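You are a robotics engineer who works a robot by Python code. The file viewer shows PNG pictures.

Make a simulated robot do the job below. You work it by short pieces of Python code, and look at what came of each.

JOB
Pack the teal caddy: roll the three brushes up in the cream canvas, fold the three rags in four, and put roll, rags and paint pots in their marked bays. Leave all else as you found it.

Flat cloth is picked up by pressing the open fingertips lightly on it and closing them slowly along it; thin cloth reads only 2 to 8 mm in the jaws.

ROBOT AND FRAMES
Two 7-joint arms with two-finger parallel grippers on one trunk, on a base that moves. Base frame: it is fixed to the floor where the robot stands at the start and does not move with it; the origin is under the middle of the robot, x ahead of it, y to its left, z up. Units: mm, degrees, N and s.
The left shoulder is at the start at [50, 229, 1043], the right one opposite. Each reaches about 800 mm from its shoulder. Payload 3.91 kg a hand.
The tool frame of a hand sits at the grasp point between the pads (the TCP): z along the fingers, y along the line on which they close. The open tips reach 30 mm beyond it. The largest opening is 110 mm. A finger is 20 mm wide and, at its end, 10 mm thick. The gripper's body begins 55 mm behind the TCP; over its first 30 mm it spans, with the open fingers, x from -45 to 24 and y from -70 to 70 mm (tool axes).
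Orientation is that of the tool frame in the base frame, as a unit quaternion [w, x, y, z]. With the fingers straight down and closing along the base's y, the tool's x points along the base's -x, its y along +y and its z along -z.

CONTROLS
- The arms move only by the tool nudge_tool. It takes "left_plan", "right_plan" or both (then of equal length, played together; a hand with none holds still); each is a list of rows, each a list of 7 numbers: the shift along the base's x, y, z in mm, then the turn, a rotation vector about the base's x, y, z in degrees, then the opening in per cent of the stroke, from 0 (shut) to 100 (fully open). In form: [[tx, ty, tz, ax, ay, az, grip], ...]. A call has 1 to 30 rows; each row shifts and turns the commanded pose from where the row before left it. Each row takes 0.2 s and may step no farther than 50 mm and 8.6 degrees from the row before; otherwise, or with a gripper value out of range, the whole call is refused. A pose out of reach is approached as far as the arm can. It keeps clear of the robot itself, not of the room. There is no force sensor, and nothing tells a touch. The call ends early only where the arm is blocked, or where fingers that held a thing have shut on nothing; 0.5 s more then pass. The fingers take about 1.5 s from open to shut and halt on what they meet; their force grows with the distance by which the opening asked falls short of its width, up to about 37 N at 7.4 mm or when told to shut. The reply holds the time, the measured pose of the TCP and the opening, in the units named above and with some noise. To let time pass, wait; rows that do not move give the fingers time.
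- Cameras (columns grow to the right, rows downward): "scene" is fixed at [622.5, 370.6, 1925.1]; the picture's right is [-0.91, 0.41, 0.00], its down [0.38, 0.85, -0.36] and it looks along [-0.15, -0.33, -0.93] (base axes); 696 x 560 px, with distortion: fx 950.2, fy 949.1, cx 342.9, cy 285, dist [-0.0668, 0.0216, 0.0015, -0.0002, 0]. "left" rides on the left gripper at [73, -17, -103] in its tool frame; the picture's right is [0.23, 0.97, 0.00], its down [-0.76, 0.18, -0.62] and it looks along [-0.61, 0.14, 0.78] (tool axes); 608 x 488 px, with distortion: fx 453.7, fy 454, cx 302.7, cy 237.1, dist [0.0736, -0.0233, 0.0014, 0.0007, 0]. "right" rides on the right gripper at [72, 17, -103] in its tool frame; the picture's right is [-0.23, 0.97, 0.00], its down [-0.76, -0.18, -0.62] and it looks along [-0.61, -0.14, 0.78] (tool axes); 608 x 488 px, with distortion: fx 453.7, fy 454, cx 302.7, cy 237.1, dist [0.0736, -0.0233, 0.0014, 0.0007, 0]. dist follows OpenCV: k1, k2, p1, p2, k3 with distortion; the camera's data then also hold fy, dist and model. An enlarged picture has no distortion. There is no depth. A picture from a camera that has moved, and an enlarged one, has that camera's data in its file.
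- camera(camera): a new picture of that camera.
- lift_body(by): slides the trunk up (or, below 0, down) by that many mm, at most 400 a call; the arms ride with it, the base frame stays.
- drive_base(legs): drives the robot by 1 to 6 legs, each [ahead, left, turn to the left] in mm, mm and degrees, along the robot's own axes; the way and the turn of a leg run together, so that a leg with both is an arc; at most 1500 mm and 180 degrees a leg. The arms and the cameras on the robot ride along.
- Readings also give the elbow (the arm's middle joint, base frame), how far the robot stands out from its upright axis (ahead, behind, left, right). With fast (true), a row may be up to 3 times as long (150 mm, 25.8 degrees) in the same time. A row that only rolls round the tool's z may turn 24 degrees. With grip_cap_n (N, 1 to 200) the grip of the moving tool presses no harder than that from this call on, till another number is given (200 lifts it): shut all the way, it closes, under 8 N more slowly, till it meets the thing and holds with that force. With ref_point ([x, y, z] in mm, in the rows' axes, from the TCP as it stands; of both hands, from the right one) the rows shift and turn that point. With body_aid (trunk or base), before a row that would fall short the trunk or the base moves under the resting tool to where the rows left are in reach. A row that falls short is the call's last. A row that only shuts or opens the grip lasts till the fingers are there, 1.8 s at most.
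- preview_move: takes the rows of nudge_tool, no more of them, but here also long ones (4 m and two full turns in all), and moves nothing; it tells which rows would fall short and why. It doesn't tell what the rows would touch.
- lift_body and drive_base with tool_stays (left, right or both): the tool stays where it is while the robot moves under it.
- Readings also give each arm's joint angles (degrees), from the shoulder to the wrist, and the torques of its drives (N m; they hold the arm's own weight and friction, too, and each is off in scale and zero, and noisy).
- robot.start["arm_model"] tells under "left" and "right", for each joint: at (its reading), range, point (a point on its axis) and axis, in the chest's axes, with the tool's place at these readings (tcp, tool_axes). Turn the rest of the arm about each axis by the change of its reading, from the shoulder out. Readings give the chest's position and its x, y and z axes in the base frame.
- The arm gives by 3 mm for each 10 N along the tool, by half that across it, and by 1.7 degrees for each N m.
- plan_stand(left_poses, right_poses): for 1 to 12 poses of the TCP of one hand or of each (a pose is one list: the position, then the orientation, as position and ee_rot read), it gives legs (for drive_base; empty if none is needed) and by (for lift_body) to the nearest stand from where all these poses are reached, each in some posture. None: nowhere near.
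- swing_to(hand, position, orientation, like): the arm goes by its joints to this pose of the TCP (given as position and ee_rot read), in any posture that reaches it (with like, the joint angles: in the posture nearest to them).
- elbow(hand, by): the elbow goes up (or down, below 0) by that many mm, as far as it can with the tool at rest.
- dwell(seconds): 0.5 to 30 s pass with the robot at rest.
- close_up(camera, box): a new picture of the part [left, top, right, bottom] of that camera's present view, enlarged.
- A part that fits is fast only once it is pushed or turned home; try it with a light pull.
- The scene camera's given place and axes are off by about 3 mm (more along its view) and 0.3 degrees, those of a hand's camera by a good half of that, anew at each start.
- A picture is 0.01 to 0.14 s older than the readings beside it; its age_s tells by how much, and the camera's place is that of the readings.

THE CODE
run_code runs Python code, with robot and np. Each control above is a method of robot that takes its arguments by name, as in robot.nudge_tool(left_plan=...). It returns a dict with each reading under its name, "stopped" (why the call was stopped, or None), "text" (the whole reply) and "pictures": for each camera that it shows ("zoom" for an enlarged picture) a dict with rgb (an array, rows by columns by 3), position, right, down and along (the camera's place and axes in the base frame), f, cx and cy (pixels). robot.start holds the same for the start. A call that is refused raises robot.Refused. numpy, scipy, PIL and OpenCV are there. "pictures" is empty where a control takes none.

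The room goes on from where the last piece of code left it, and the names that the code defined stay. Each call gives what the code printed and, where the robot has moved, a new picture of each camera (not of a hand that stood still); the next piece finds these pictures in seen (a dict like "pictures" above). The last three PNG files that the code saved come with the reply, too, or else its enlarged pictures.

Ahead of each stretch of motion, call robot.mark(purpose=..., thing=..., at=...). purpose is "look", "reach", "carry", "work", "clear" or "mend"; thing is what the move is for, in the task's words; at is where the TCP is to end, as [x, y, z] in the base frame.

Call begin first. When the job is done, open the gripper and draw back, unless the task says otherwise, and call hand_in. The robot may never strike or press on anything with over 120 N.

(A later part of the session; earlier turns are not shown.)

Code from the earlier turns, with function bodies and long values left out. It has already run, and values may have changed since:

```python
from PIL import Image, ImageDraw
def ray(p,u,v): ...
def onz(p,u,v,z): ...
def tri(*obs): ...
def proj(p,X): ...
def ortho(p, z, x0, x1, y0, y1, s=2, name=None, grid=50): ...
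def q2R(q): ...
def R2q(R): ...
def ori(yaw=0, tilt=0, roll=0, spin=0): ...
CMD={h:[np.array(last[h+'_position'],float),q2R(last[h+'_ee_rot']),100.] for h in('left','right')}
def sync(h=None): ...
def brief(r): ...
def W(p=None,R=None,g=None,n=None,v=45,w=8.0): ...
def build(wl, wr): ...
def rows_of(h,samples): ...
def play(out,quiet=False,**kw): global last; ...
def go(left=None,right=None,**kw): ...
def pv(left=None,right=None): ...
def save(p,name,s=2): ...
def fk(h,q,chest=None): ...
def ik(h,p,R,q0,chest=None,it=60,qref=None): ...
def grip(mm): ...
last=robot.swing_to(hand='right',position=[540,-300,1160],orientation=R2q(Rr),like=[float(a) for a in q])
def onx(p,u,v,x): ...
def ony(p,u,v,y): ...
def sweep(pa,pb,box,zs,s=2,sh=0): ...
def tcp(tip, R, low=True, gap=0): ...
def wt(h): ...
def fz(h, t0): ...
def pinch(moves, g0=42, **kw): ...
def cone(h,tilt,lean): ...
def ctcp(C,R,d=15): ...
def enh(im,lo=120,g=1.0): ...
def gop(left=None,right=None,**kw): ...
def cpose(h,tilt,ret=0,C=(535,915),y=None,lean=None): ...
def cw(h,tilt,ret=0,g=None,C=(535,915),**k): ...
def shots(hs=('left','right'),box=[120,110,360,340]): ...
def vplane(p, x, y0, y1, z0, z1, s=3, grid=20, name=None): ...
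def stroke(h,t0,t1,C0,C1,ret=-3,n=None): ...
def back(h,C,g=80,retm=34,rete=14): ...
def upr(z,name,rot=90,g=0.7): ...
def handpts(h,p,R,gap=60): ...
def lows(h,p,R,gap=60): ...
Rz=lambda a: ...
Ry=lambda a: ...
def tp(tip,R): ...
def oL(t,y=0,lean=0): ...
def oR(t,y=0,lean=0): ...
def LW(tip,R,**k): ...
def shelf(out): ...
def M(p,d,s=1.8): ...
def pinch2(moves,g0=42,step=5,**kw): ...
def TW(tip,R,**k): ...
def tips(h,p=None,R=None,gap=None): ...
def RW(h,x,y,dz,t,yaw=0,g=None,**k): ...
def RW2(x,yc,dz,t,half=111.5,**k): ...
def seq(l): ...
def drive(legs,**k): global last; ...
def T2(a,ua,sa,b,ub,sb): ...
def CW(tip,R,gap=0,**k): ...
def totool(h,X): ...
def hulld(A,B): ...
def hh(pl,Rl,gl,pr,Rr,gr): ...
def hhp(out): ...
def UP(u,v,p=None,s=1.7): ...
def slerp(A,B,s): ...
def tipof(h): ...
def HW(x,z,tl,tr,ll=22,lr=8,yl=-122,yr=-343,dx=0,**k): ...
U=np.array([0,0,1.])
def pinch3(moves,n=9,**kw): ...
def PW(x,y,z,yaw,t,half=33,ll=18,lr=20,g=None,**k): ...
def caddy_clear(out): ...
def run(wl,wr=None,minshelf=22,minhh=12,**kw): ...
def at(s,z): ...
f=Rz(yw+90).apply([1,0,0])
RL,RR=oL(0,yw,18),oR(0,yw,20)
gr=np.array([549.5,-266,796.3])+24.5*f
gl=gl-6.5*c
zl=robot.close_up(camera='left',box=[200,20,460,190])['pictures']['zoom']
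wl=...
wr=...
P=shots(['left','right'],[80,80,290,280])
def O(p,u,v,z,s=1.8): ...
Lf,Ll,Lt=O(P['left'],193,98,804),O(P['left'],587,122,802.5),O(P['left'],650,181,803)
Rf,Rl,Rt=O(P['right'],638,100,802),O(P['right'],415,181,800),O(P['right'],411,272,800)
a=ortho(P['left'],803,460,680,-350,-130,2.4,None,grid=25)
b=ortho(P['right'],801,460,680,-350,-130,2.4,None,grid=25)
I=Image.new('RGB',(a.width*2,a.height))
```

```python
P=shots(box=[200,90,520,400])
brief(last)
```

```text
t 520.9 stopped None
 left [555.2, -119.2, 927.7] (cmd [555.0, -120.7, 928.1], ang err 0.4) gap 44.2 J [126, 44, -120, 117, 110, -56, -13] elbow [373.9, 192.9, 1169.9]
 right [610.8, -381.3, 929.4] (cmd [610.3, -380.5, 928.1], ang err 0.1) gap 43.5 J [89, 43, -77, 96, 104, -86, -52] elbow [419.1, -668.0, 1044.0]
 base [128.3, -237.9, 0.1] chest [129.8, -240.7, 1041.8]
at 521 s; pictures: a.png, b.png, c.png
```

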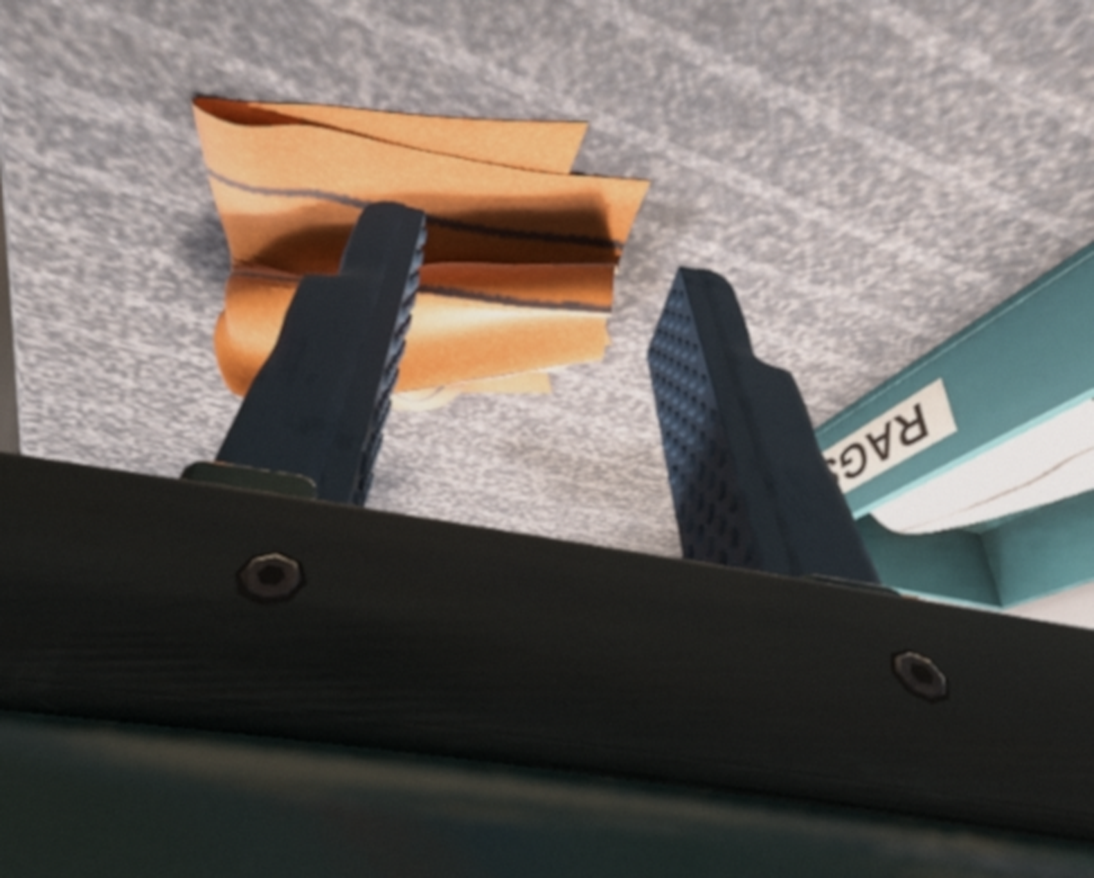

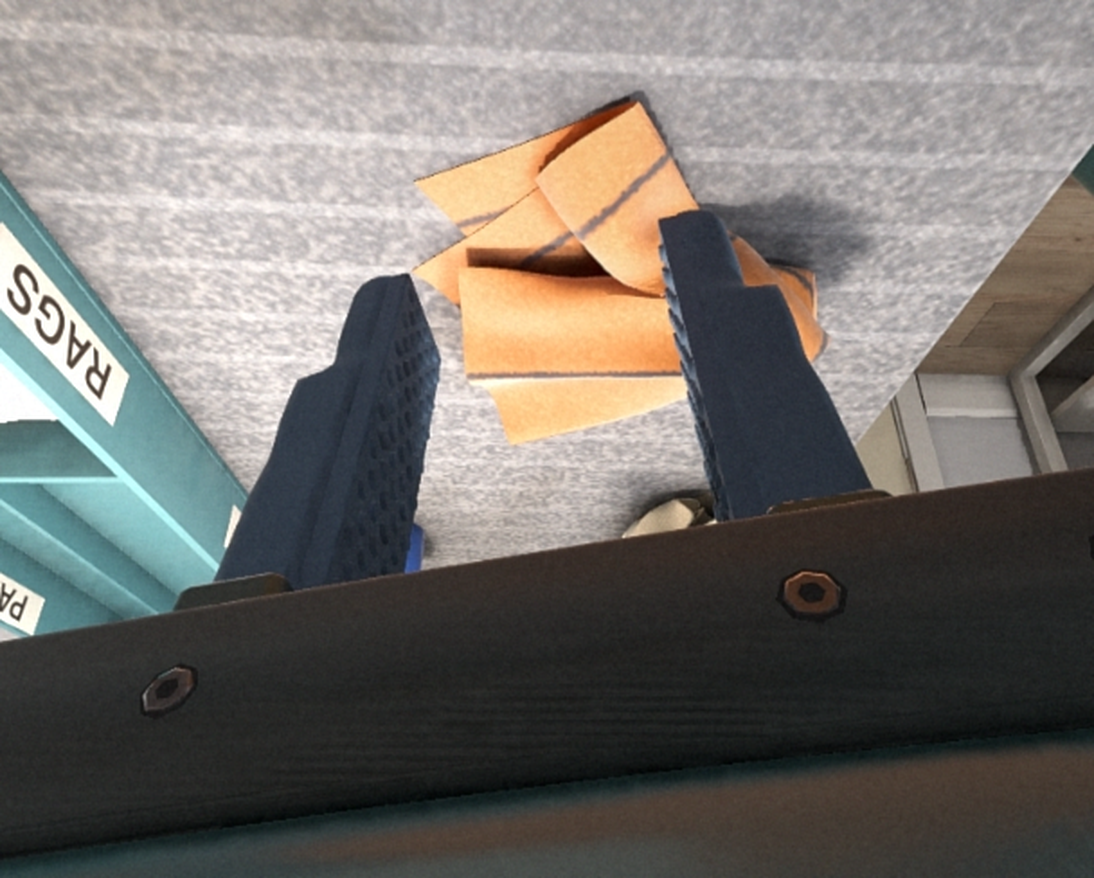

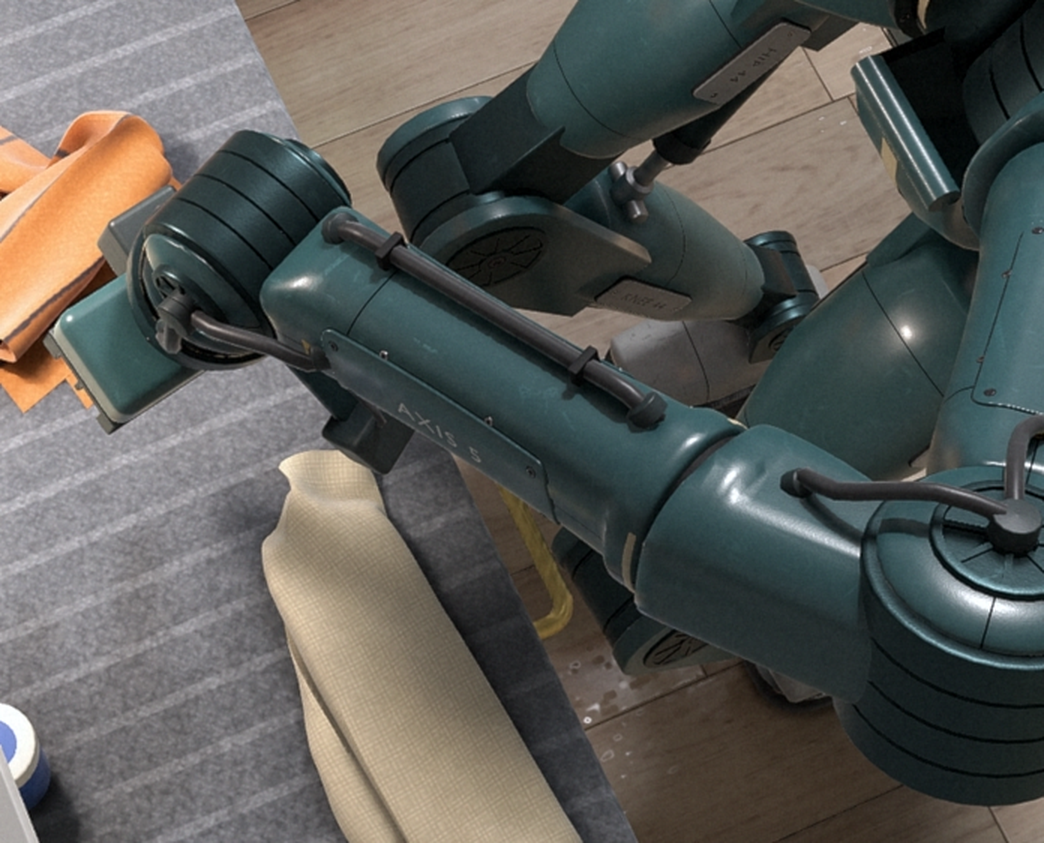

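```python
ZR=robot.close_up(camera='right',box=[210,40,410,200])['pictures']['zoom'];save(ZR,'a.png',1.6)
ZS=robot.close_up(camera='scene',box=[130,90,290,240])['pictures']['zoom'];save(ZS,'b.png',1.5)
print(ZR['rgb'].shape,ZS['rgb'].shape)
ortho(P['right'],803,470,690,-360,-140,s=4,name='c.png',grid=20)
```

```text
(486, 608, 3) (562, 696, 3)
at 521 s; pictures: a.png, b.png, c.png
```

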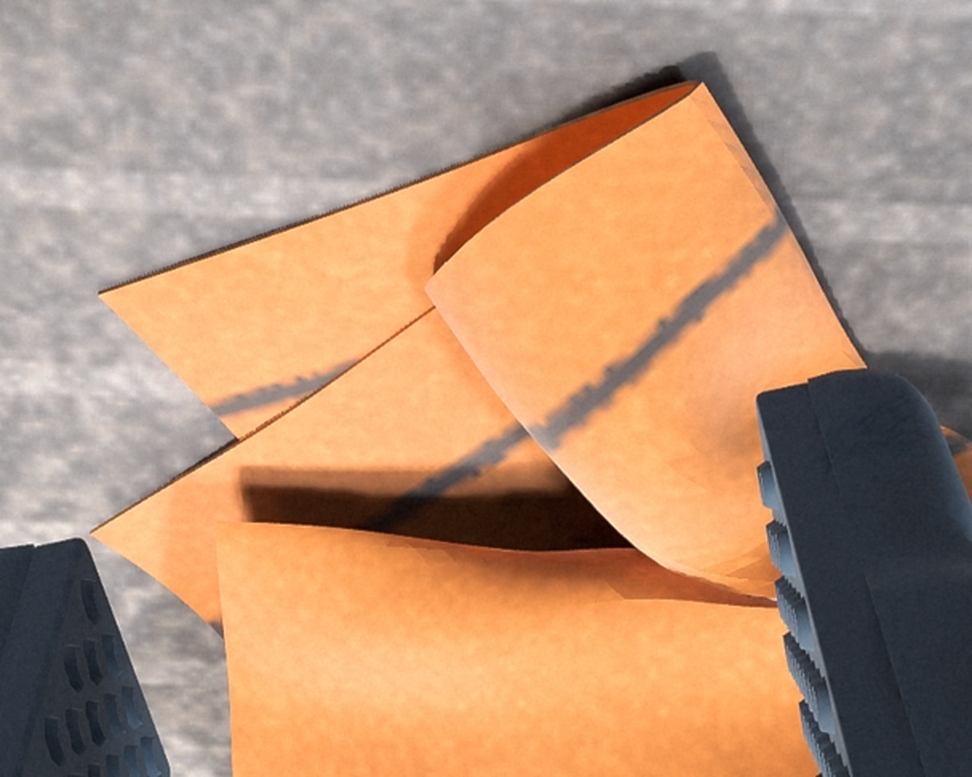

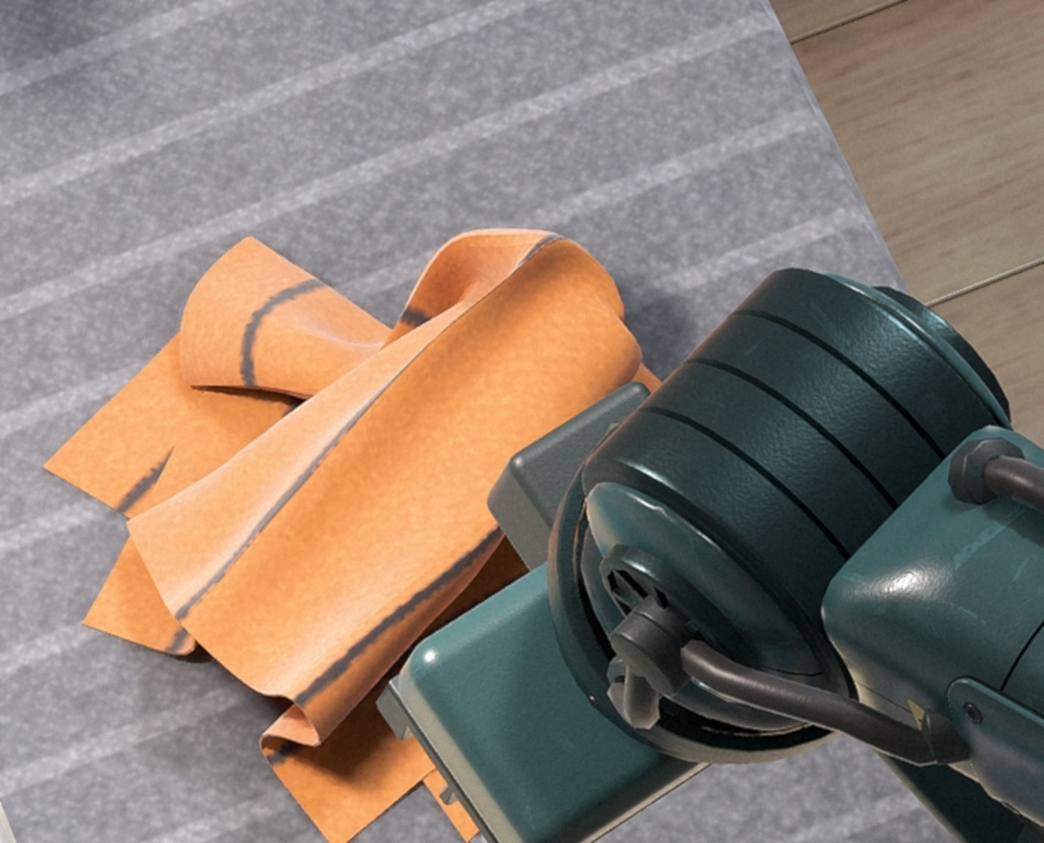

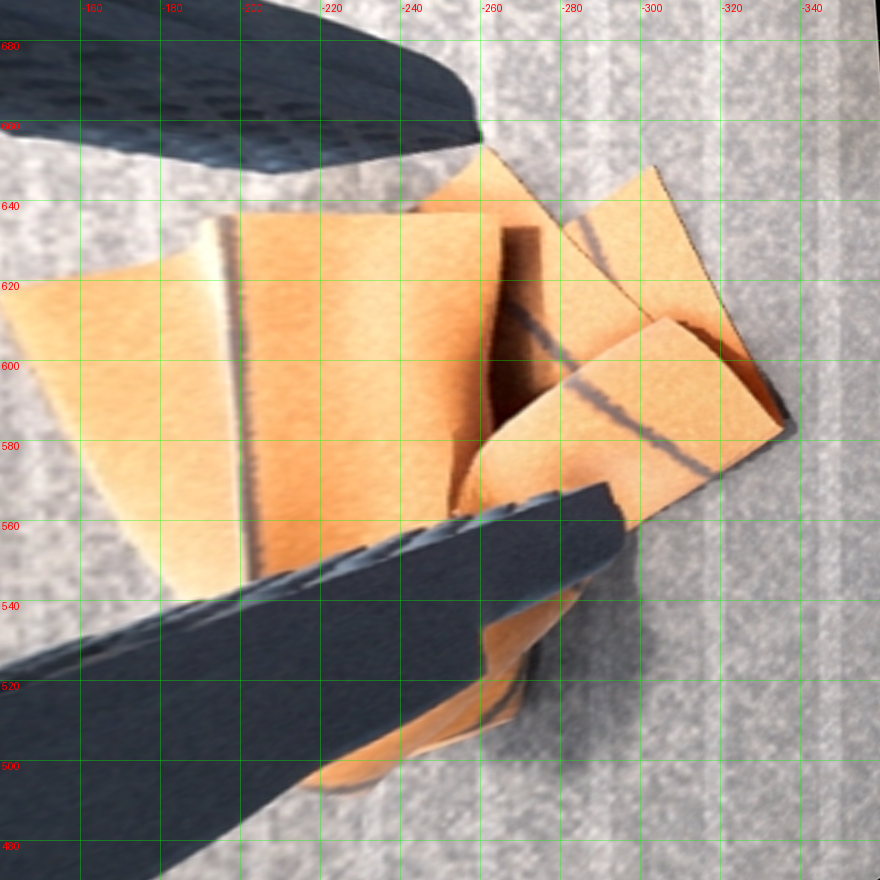

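```python
ortho(P['left'],804,470,690,-300,-110,s=4,name='a.png',grid=20)
M(P['left'],{'TL':(650,181,803),'edge1':(560,172,804),'edge2':(480,160,804),'far_edge':(620,255,803),'LL':(587,122,802)})
```

```text
TL [ 618.6 -170.1  803. ]
edge1 [ 591.5 -178.5  804. ]
edge2 [ 568.  -185.2  804. ]
far_edge [ 627.6 -202.3  803. ]
LL [ 590.7 -160.5  802. ]
at 521 s; pictures: a.png
```

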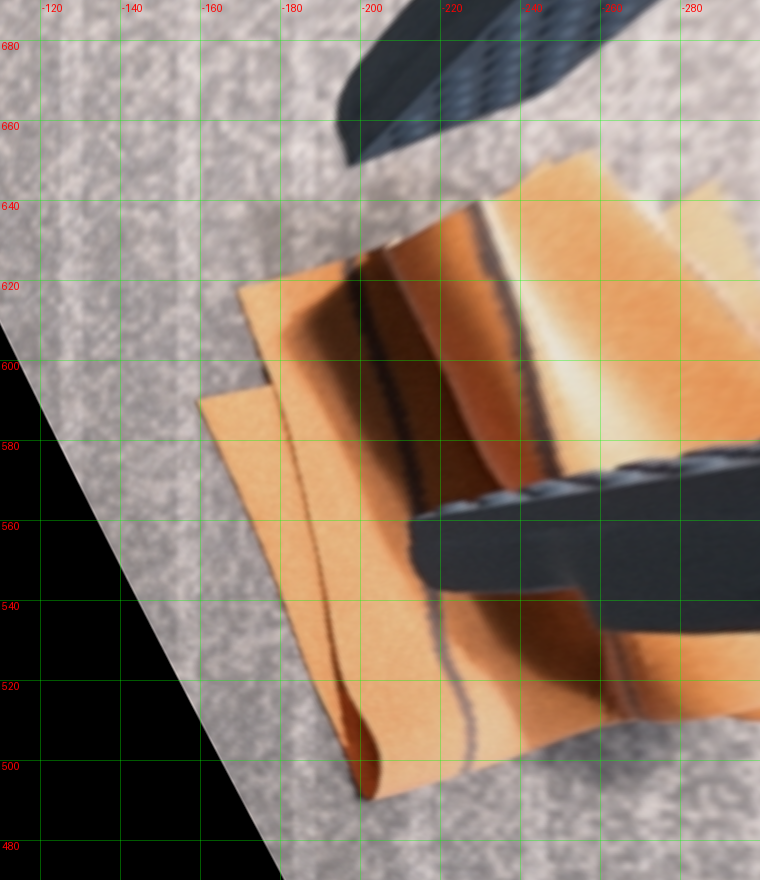

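```python
RL=oL(0,16.5,20)
robot.mark(purpose='mend',thing='orange rag (corner)',at=[587,-185,828])
r=run([TW((588,-185,835),RL,g=grip(48),v=35),TW((590.5,-195,808),RL,v=18),TW((590.5,-195,800),RL,v=6)])
print(np.array(last['left_position'])-CMD['left'][0])
```

```text
7 rows; every row is in reach
t 522.5 stopped None
 left [587.9, -184.0, 833.7] (cmd [587.6, -185.2, 828.2], ang err 0.4) gap 47.3 J [111, 29, -122, 104, 107, -46, -9] elbow [444.0, 124.1, 1131.0]
 right [610.3, -381.2, 930.0] (cmd [610.3, -380.5, 928.1], ang err 0.1) gap 43.5 J [90, 44, -78, 96, 104, -86, -52] elbow [418.1, -669.0, 1046.0]
 base [128.3, -237.9, 0.1] chest [128.8, -240.7, 1042.1]
[0.31416907 1.16193011 5.50922138]
at 523 s; pictures: scene, left
```

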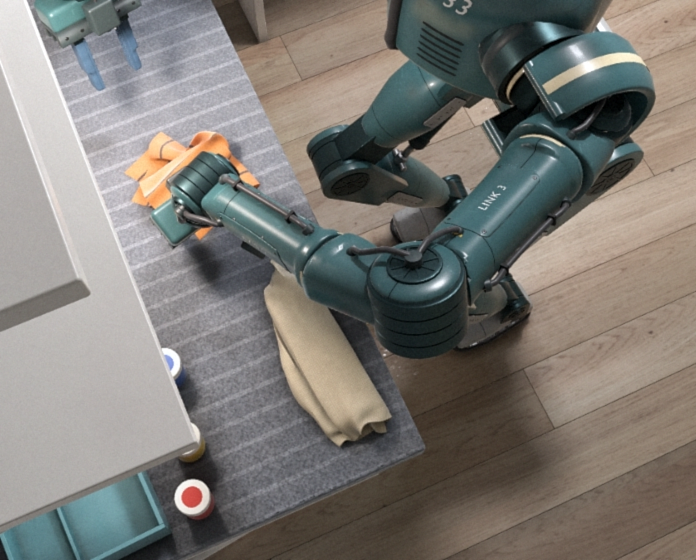

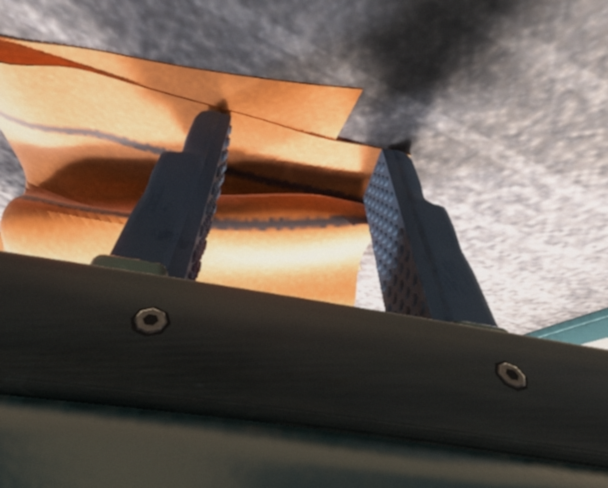

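```python
Z=robot.close_up(camera='left',box=[170,60,440,220])['pictures']['zoom'];save(Z,'a.png',1.8)
Zr=robot.close_up(camera='right',box=[220,170,420,330])['pictures']['zoom'];save(Zr,'b.png',1.6)
```

```text
at 523 s; pictures: a.png, b.png
```

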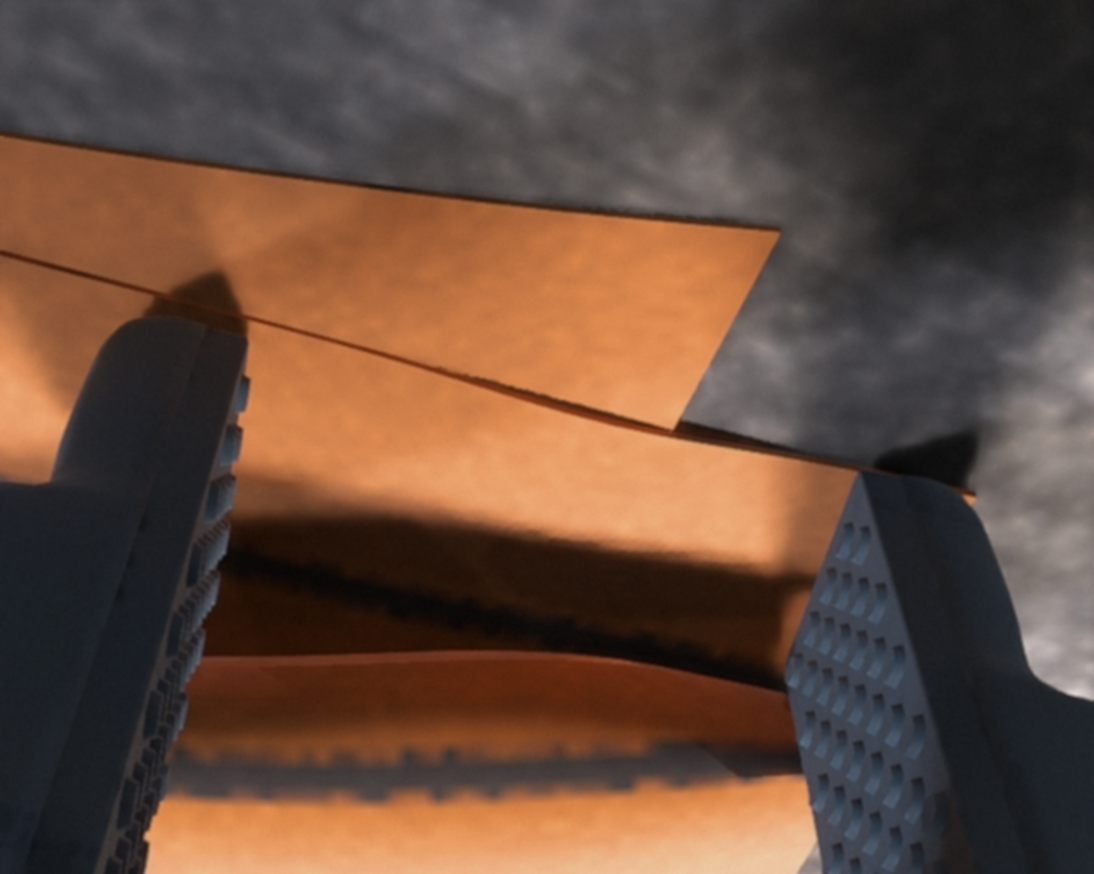

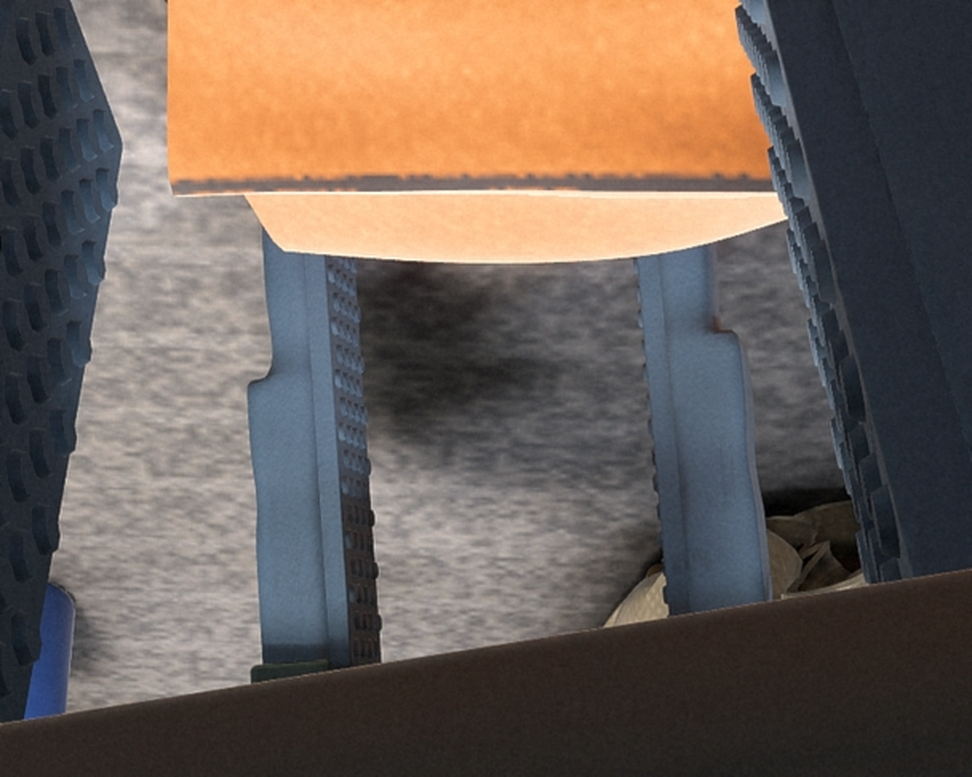

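```python
r=pinch3({'left':(0.3,-1.2,0)},n=4)
Z=robot.close_up(camera='left',box=[170,60,440,220])['pictures']['zoom'];save(Z,'a.png',1.8)
```

```text
t 529.5 stopped None
 left [586.9, -185.8, 833.7] (cmd [587.9, -186.4, 828.2], ang err 0.3) gap 0.7 J [111, 29, -122, 104, 107, -46, -8] elbow [445.0, 122.0, 1132.2]
 right [610.1, -381.3, 930.1] (cmd [610.3, -380.5, 928.1], ang err 0.1) gap 43.5 J [90, 44, -78, 96, 104, -86, -52] elbow [418.1, -669.0, 1046.0]
 base [128.3, -237.9, 0.1] chest [128.6, -240.8, 1041.8]
at 530 s; pictures: scene, left, a.png
```

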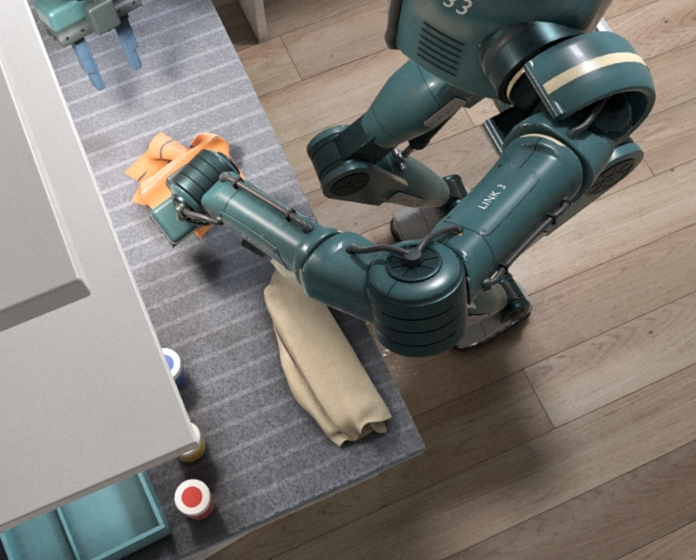

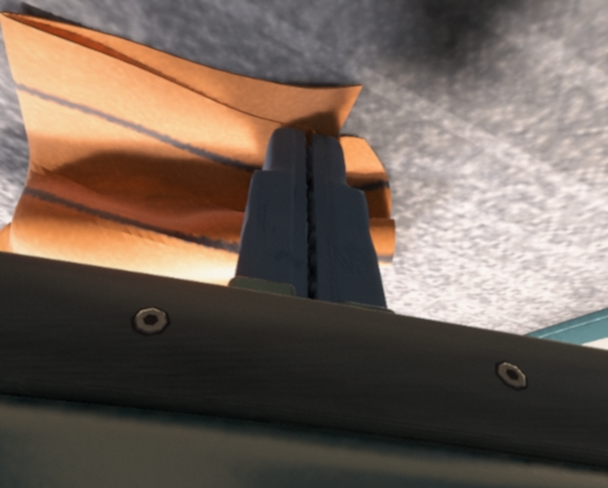

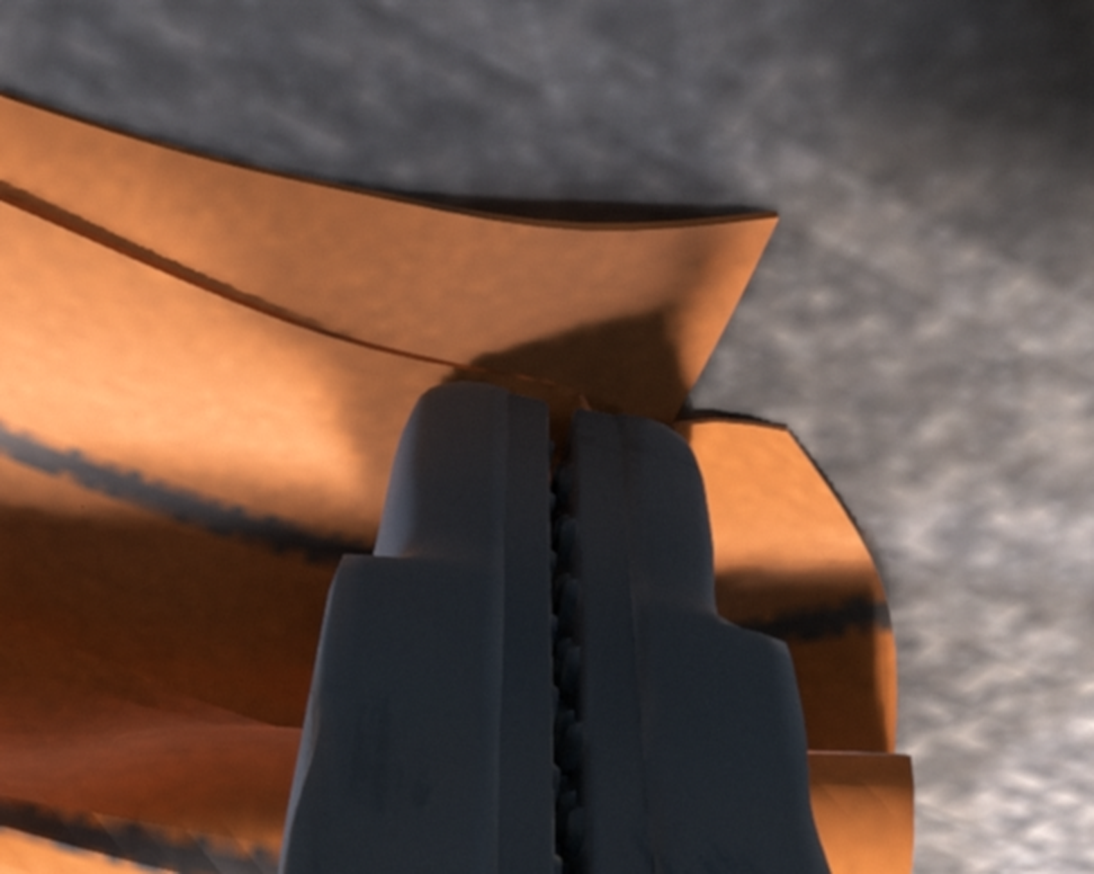

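```python
r=run([TW((588,-185,845),RL,v=15)])
P=shots(box=None)
Zr=robot.close_up(camera='right',box=[220,170,420,330])['pictures']['zoom'];save(Zr,'c.png',1.6)
```

```text
4 rows; every row is in reach
t 530.7 stopped None
 left [585.1, -173.2, 873.0] (cmd [585.1, -175.2, 873.2], ang err 0.3) gap 0.0 J [115, 32, -120, 106, 111, -50, -10] elbow [430.0, 136.9, 1149.9]
 right [610.9, -381.1, 929.4] (cmd [610.3, -380.5, 928.1], ang err 0.1) gap 43.5 J [90, 44, -78, 96, 104, -86, -52] elbow [418.1, -669.0, 1046.0]
 base [128.3, -237.9, 0.1] chest [129.5, -240.8, 1042.0]
at 531 s; pictures: scene, left, a.png, b.png, c.png
```

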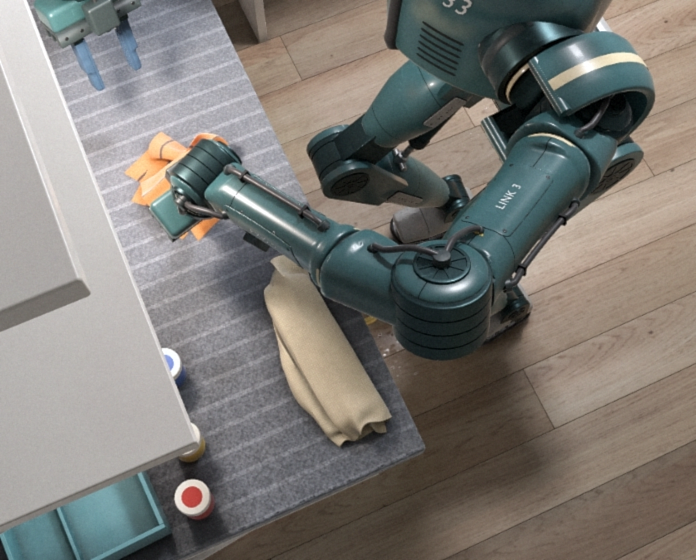

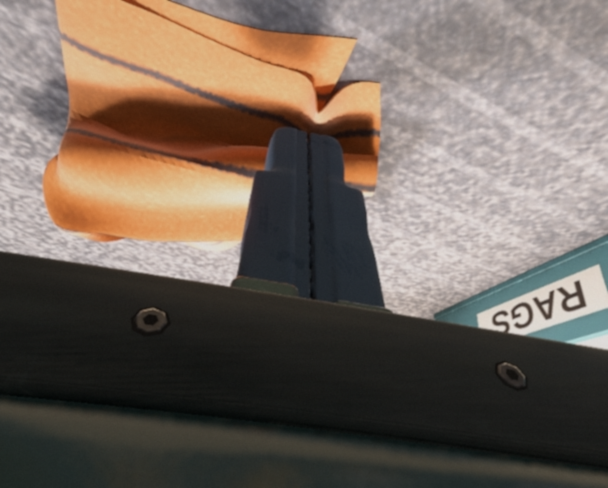

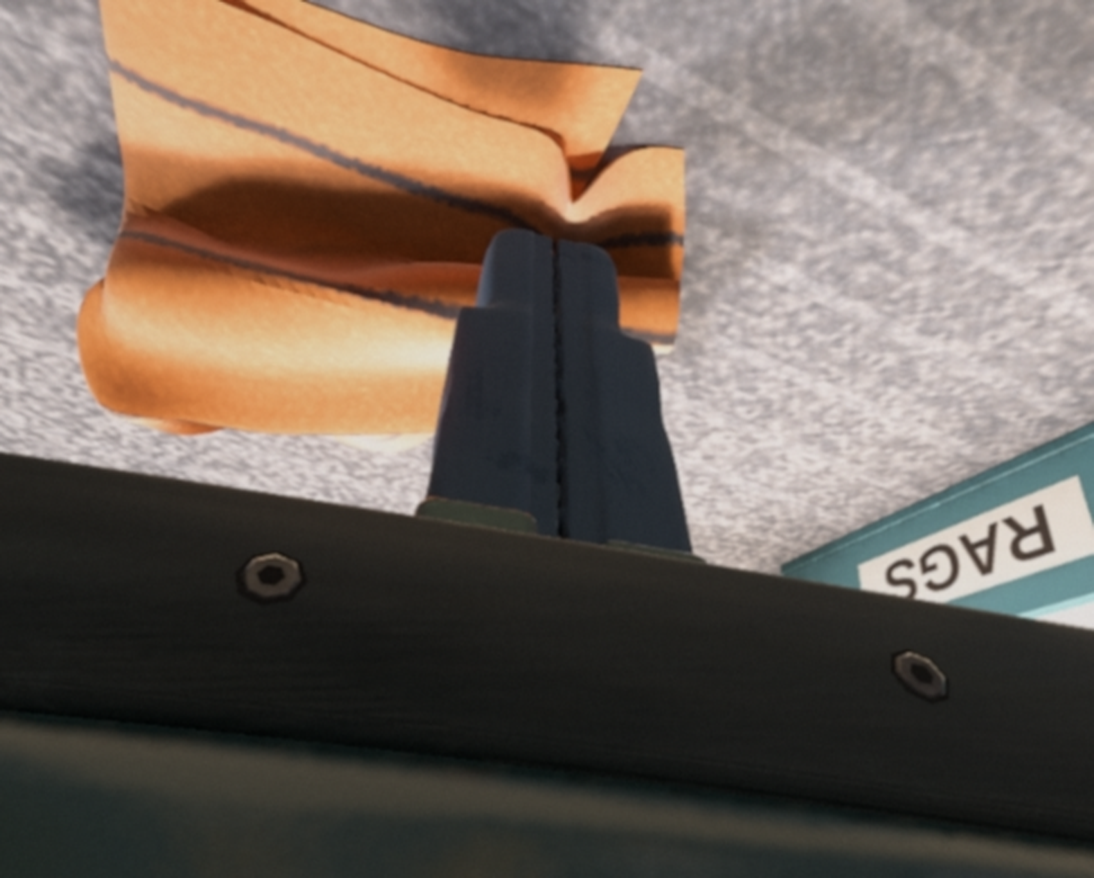

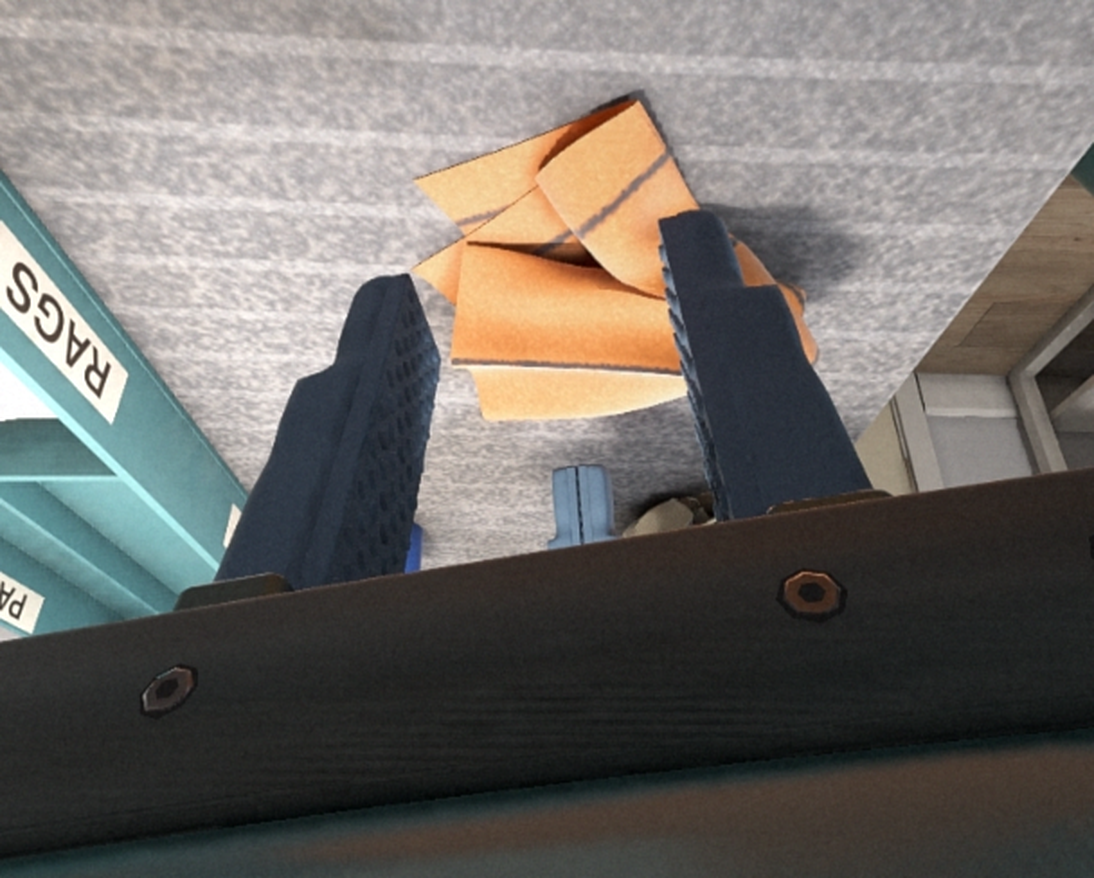

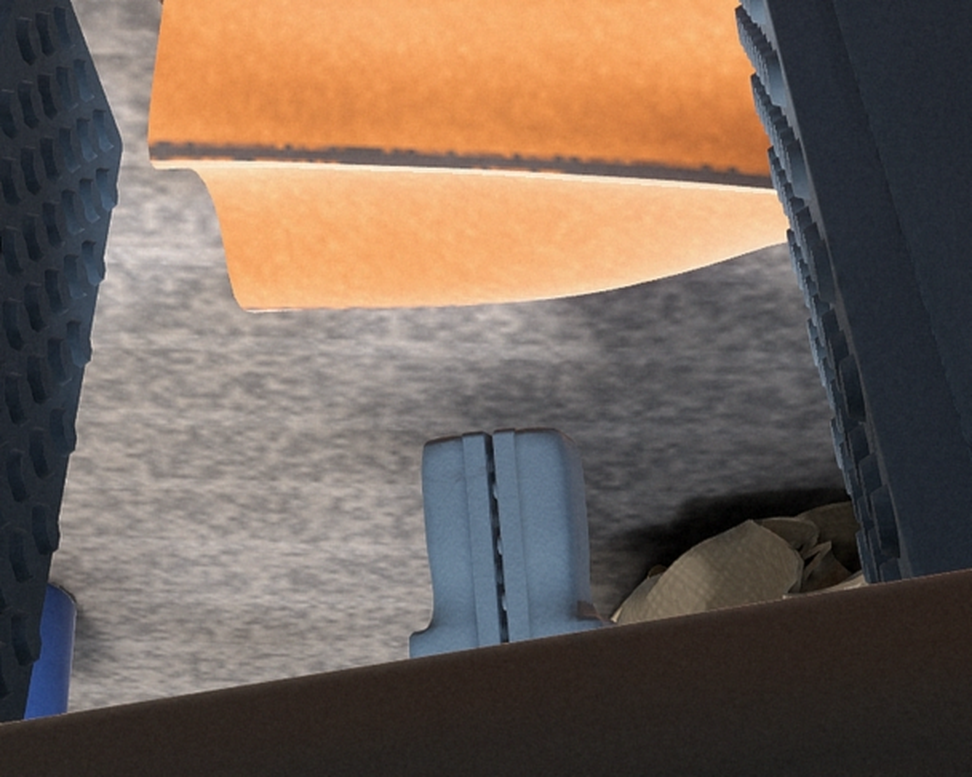

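```python
Z=robot.close_up(camera='left',box=[250,20,420,200])['pictures']['zoom'];save(Z,'a.png',1.6)
print(Z['rgb'].shape)
ortho(P['left'],803,540,660,-260,-140,s=7,name='b.png',grid=10)
for z in (803,810,818,825): print(z,'crest',O(P['left'],573,207,z).round(1),'ruck',O(P['left'],650,279,z).round(1),'ruck2',O(P['left'],440,263,z).round(1))
M(P['left'],{'corner':(685,150,803),'e1':(640,148,803),'e2':(540,130,805),'LL':(642,70,802)})
```

```text
(486, 608, 3)
803 crest [ 599.3 -197.3  803. ] ruck [ 627.6 -207.2  803. ] ruck2 [ 580.4 -231.4  803. ]
810 crest [ 596.3 -191.5  810. ] ruck [ 623.3 -200.9  810. ] ruck2 [ 578.4 -224.   810. ]
818 crest [ 593.  -184.9  818. ] ruck [ 618.3 -193.8  818. ] ruck2 [ 576.1 -215.5  818. ]
825 crest [ 590.  -179.1  825. ] ruck [ 614.  -187.5  825. ] ruck2 [ 574. -208.  825.]
corner [ 611.2 -171.3  803. ]
e1 [ 602.9 -175.8  803. ]
e2 [ 582.3 -181.6  805. ]
LL [ 593.4 -161.4  802. ]
at 531 s; pictures: a.png, b.png
```

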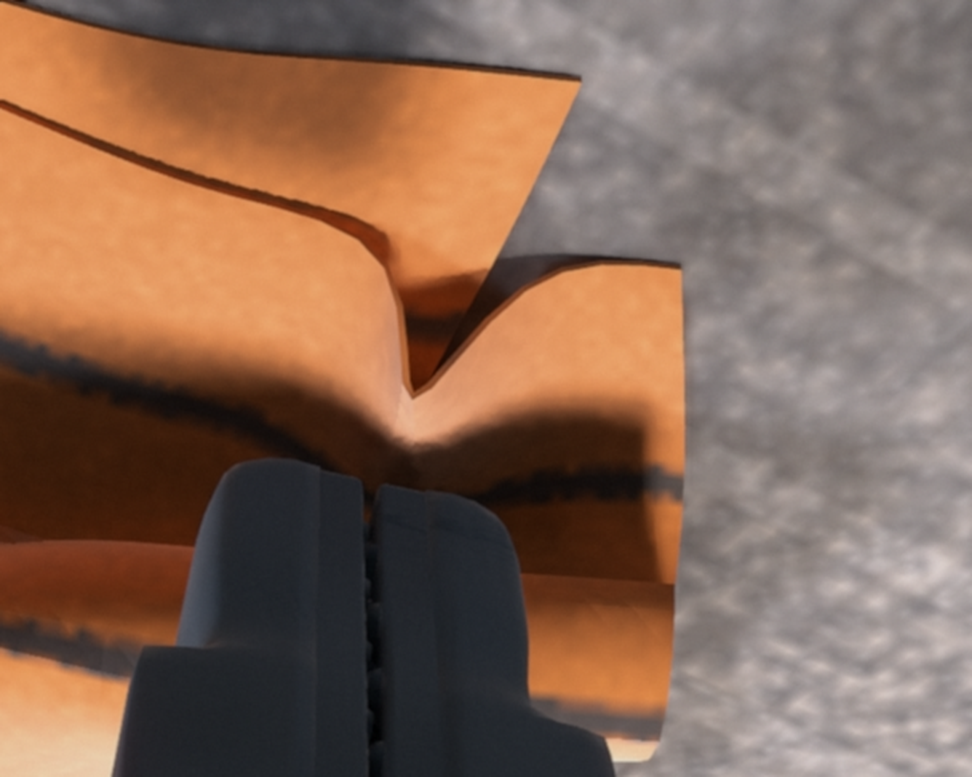

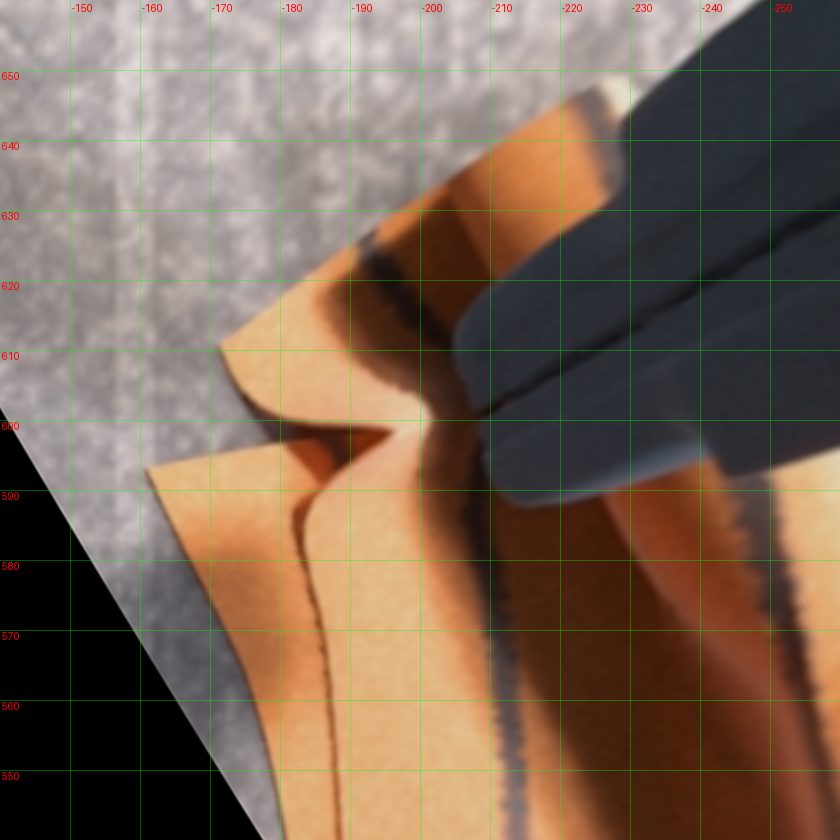

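```python
RL=oL(0,21,8)
robot.mark(purpose='mend',thing='orange rag (corner)',at=[593,-188,830])
r=run([TW((591,-186,832),RL,g=grip(32),v=18,n=3),TW((593,-191.5,808),RL,v=14),TW((593,-191.5,799.5),RL,v=6)])
print(np.array(last['left_position'])-CMD['left'][0])
Z=robot.close_up(camera='left',box=[170,60,440,220])['pictures']['zoom'];save(Z,'a.png',1.8)
```

```text
7 rows; every row is in reach
t 532.3 stopped None
 left [591.6, -186.1, 833.8] (cmd [591.5, -187.6, 829.2], ang err 0.1) gap 32.0 J [113, 20, -124, 98, 111, -56, -3] elbow [455.9, 80.2, 1148.9]
 right [610.4, -380.9, 930.1] (cmd [610.3, -380.5, 928.1], ang err 0.1) gap 43.5 J [90, 44, -78, 96, 104, -86, -52] elbow [418.1, -669.0, 1046.0]
 base [128.3, -237.9, 0.1] chest [128.9, -240.6, 1042.4]
[0.09625536 1.50212151 4.59195794]
at 532 s; pictures: scene, left, a.png
```

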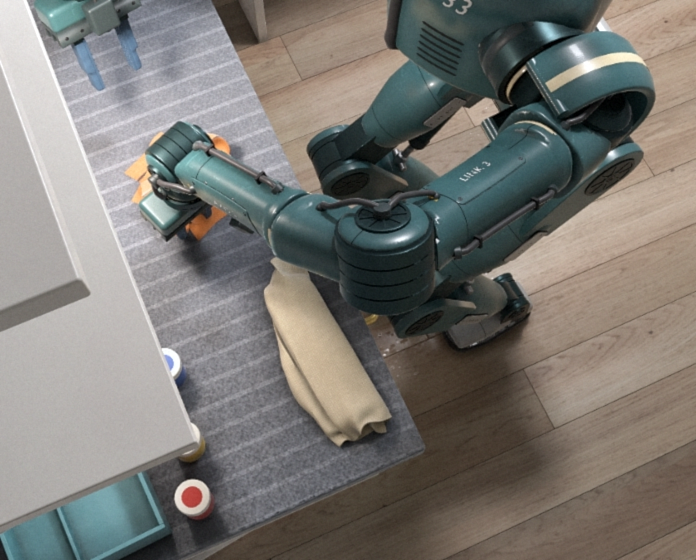

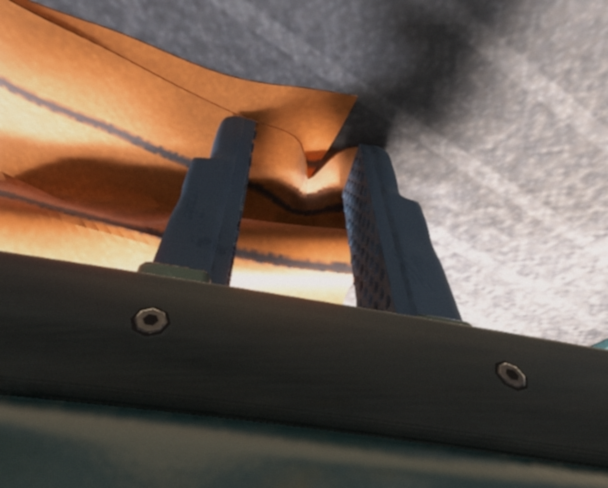

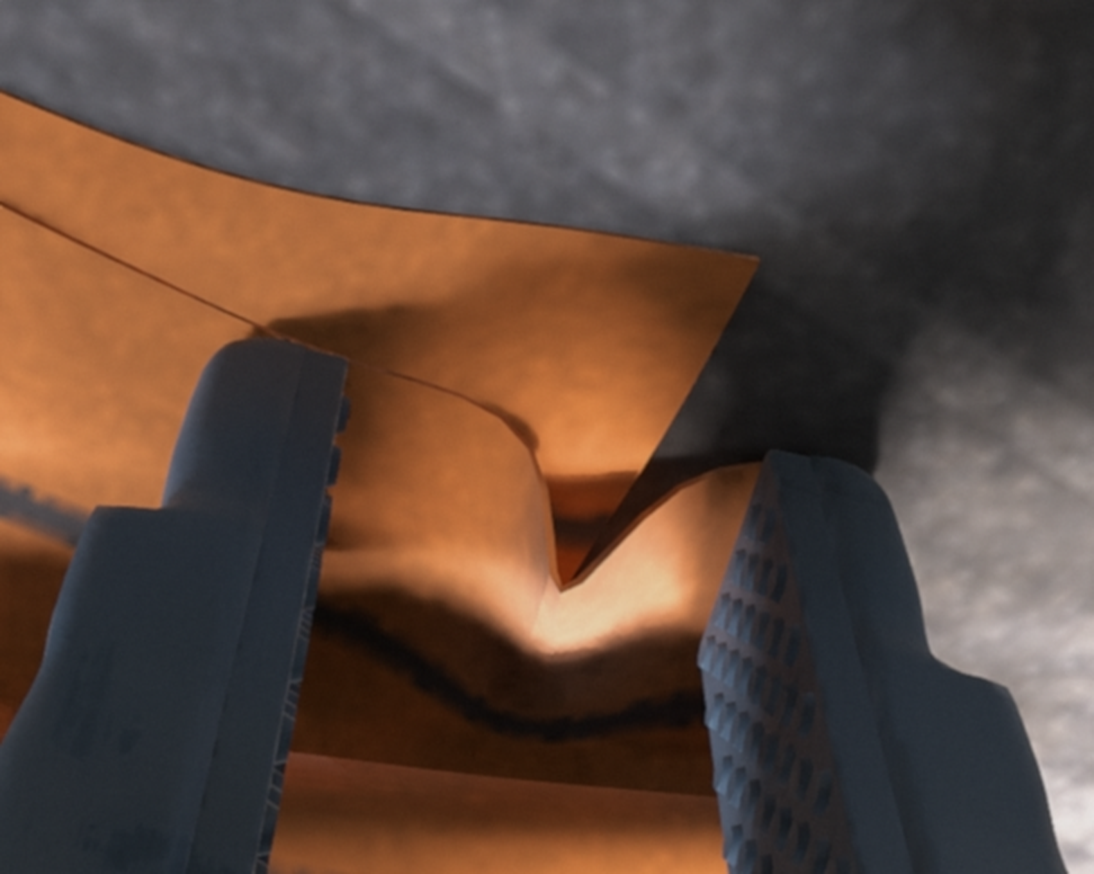

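```python
# where the finger's outer corners really are, in the tool frame
for (u,v) in ((348,360),(768,452)):
    o,d=ray(Z,u/1.8,v/1.8);Rm=q2R(last['left_ee_rot']);pm=np.array(last['left_position'])
    ot=Rm.inv().apply(o-pm);dt=Rm.inv().apply(d);print('corner at tool z=30:',(ot+dt*(30-ot[2])/dt[2]).round(1))
r=run([TW((593,-191.5,806),RL,n=1),TW((594,-197,806),RL,n=1),TW((594,-197,799.5),RL,n=2)])
print(np.array(last['left_position'])-CMD['left'][0])
Z=robot.close_up(camera='left',box=[170,60,440,220])['pictures']['zoom'];save(Z,'a.png',1.8)
r=pinch3({'left':(0,0,0)},n=4)
Z=robot.close_up(camera='left',box=[170,60,440,220])['pictures']['zoom'];save(Z,'b.png',1.8)
```

```text
corner at tool z=30: [ 10.6 -17.7  30. ]
corner at tool z=30: [10.4 15.9 30. ]
4 rows; every row is in reach
t 533.3 stopped None
 left [592.7, -191.2, 833.9] (cmd [592.5, -193.1, 829.2], ang err 0.2) gap 32.0 J [113, 19, -123, 97, 111, -56, -3] elbow [457.8, 75.9, 1147.0]
 right [610.5, -381.1, 930.1] (cmd [610.3, -380.5, 928.1], ang err 0.1) gap 43.5 J [90, 44, -78, 96, 104, -86, -52] elbow [418.1, -669.0, 1046.0]
 base [128.3, -237.9, 0.1] chest [128.9, -240.6, 1042.4]
[0.19625536 1.90212151 4.69195794]
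STOPPED t: 535.6
left_position: [593.0, -192.5, 834.2]
left_ee_rot: [0.056, 0.566, 0.822, -0.04]
left_finger_gap: 10.2
left_joint angles: [112.6, 19.3, -122.8, 97.0, 110.8, -56.3, -2.7]
left_joint torques: [14.11, 0.11, 3.52, -3.04, -0.03, 0.13, -0.05]
left_elbow: [459.0, 75.1, 1146.0]
right_position: [610.9, -381.2, 929.7]
right_ee_rot: [-0.14, 0.785, -0.593, -0.111]
right_finger_gap: 43.5
right_joint angles: [89.9, 43.5, -78.1, 95.8, 104.0, -85.7, -52.5]
right_joint torques: [11.39, -0.63, 6.91, -0.42, 0.23, 0.29, 0.05]
right_elbow: [418.1, -669.0, 1046.0]
left joints allow a turn about the tool's z of: [170.0, -190.0]
trunk travel left (down, up): [-262.0, 241.0]
robot x, y, heading: [128.4, -237.9, 0.1]
stands out: [540.0, 300.0, 390.0, 500.0]
chest position: [129.4, -240.7, 1042.0]
chest axes: [[1.0, 0.001, 0.0002], [-0.001, 1.0, 0.0], [-0.0002, 0.0, 1.0]]
stopped in row 4 (left hand): the held thing left the tool; the commanded pose is now the measured one
at 536 s; pictures: scene, left, a.png, b.png
```

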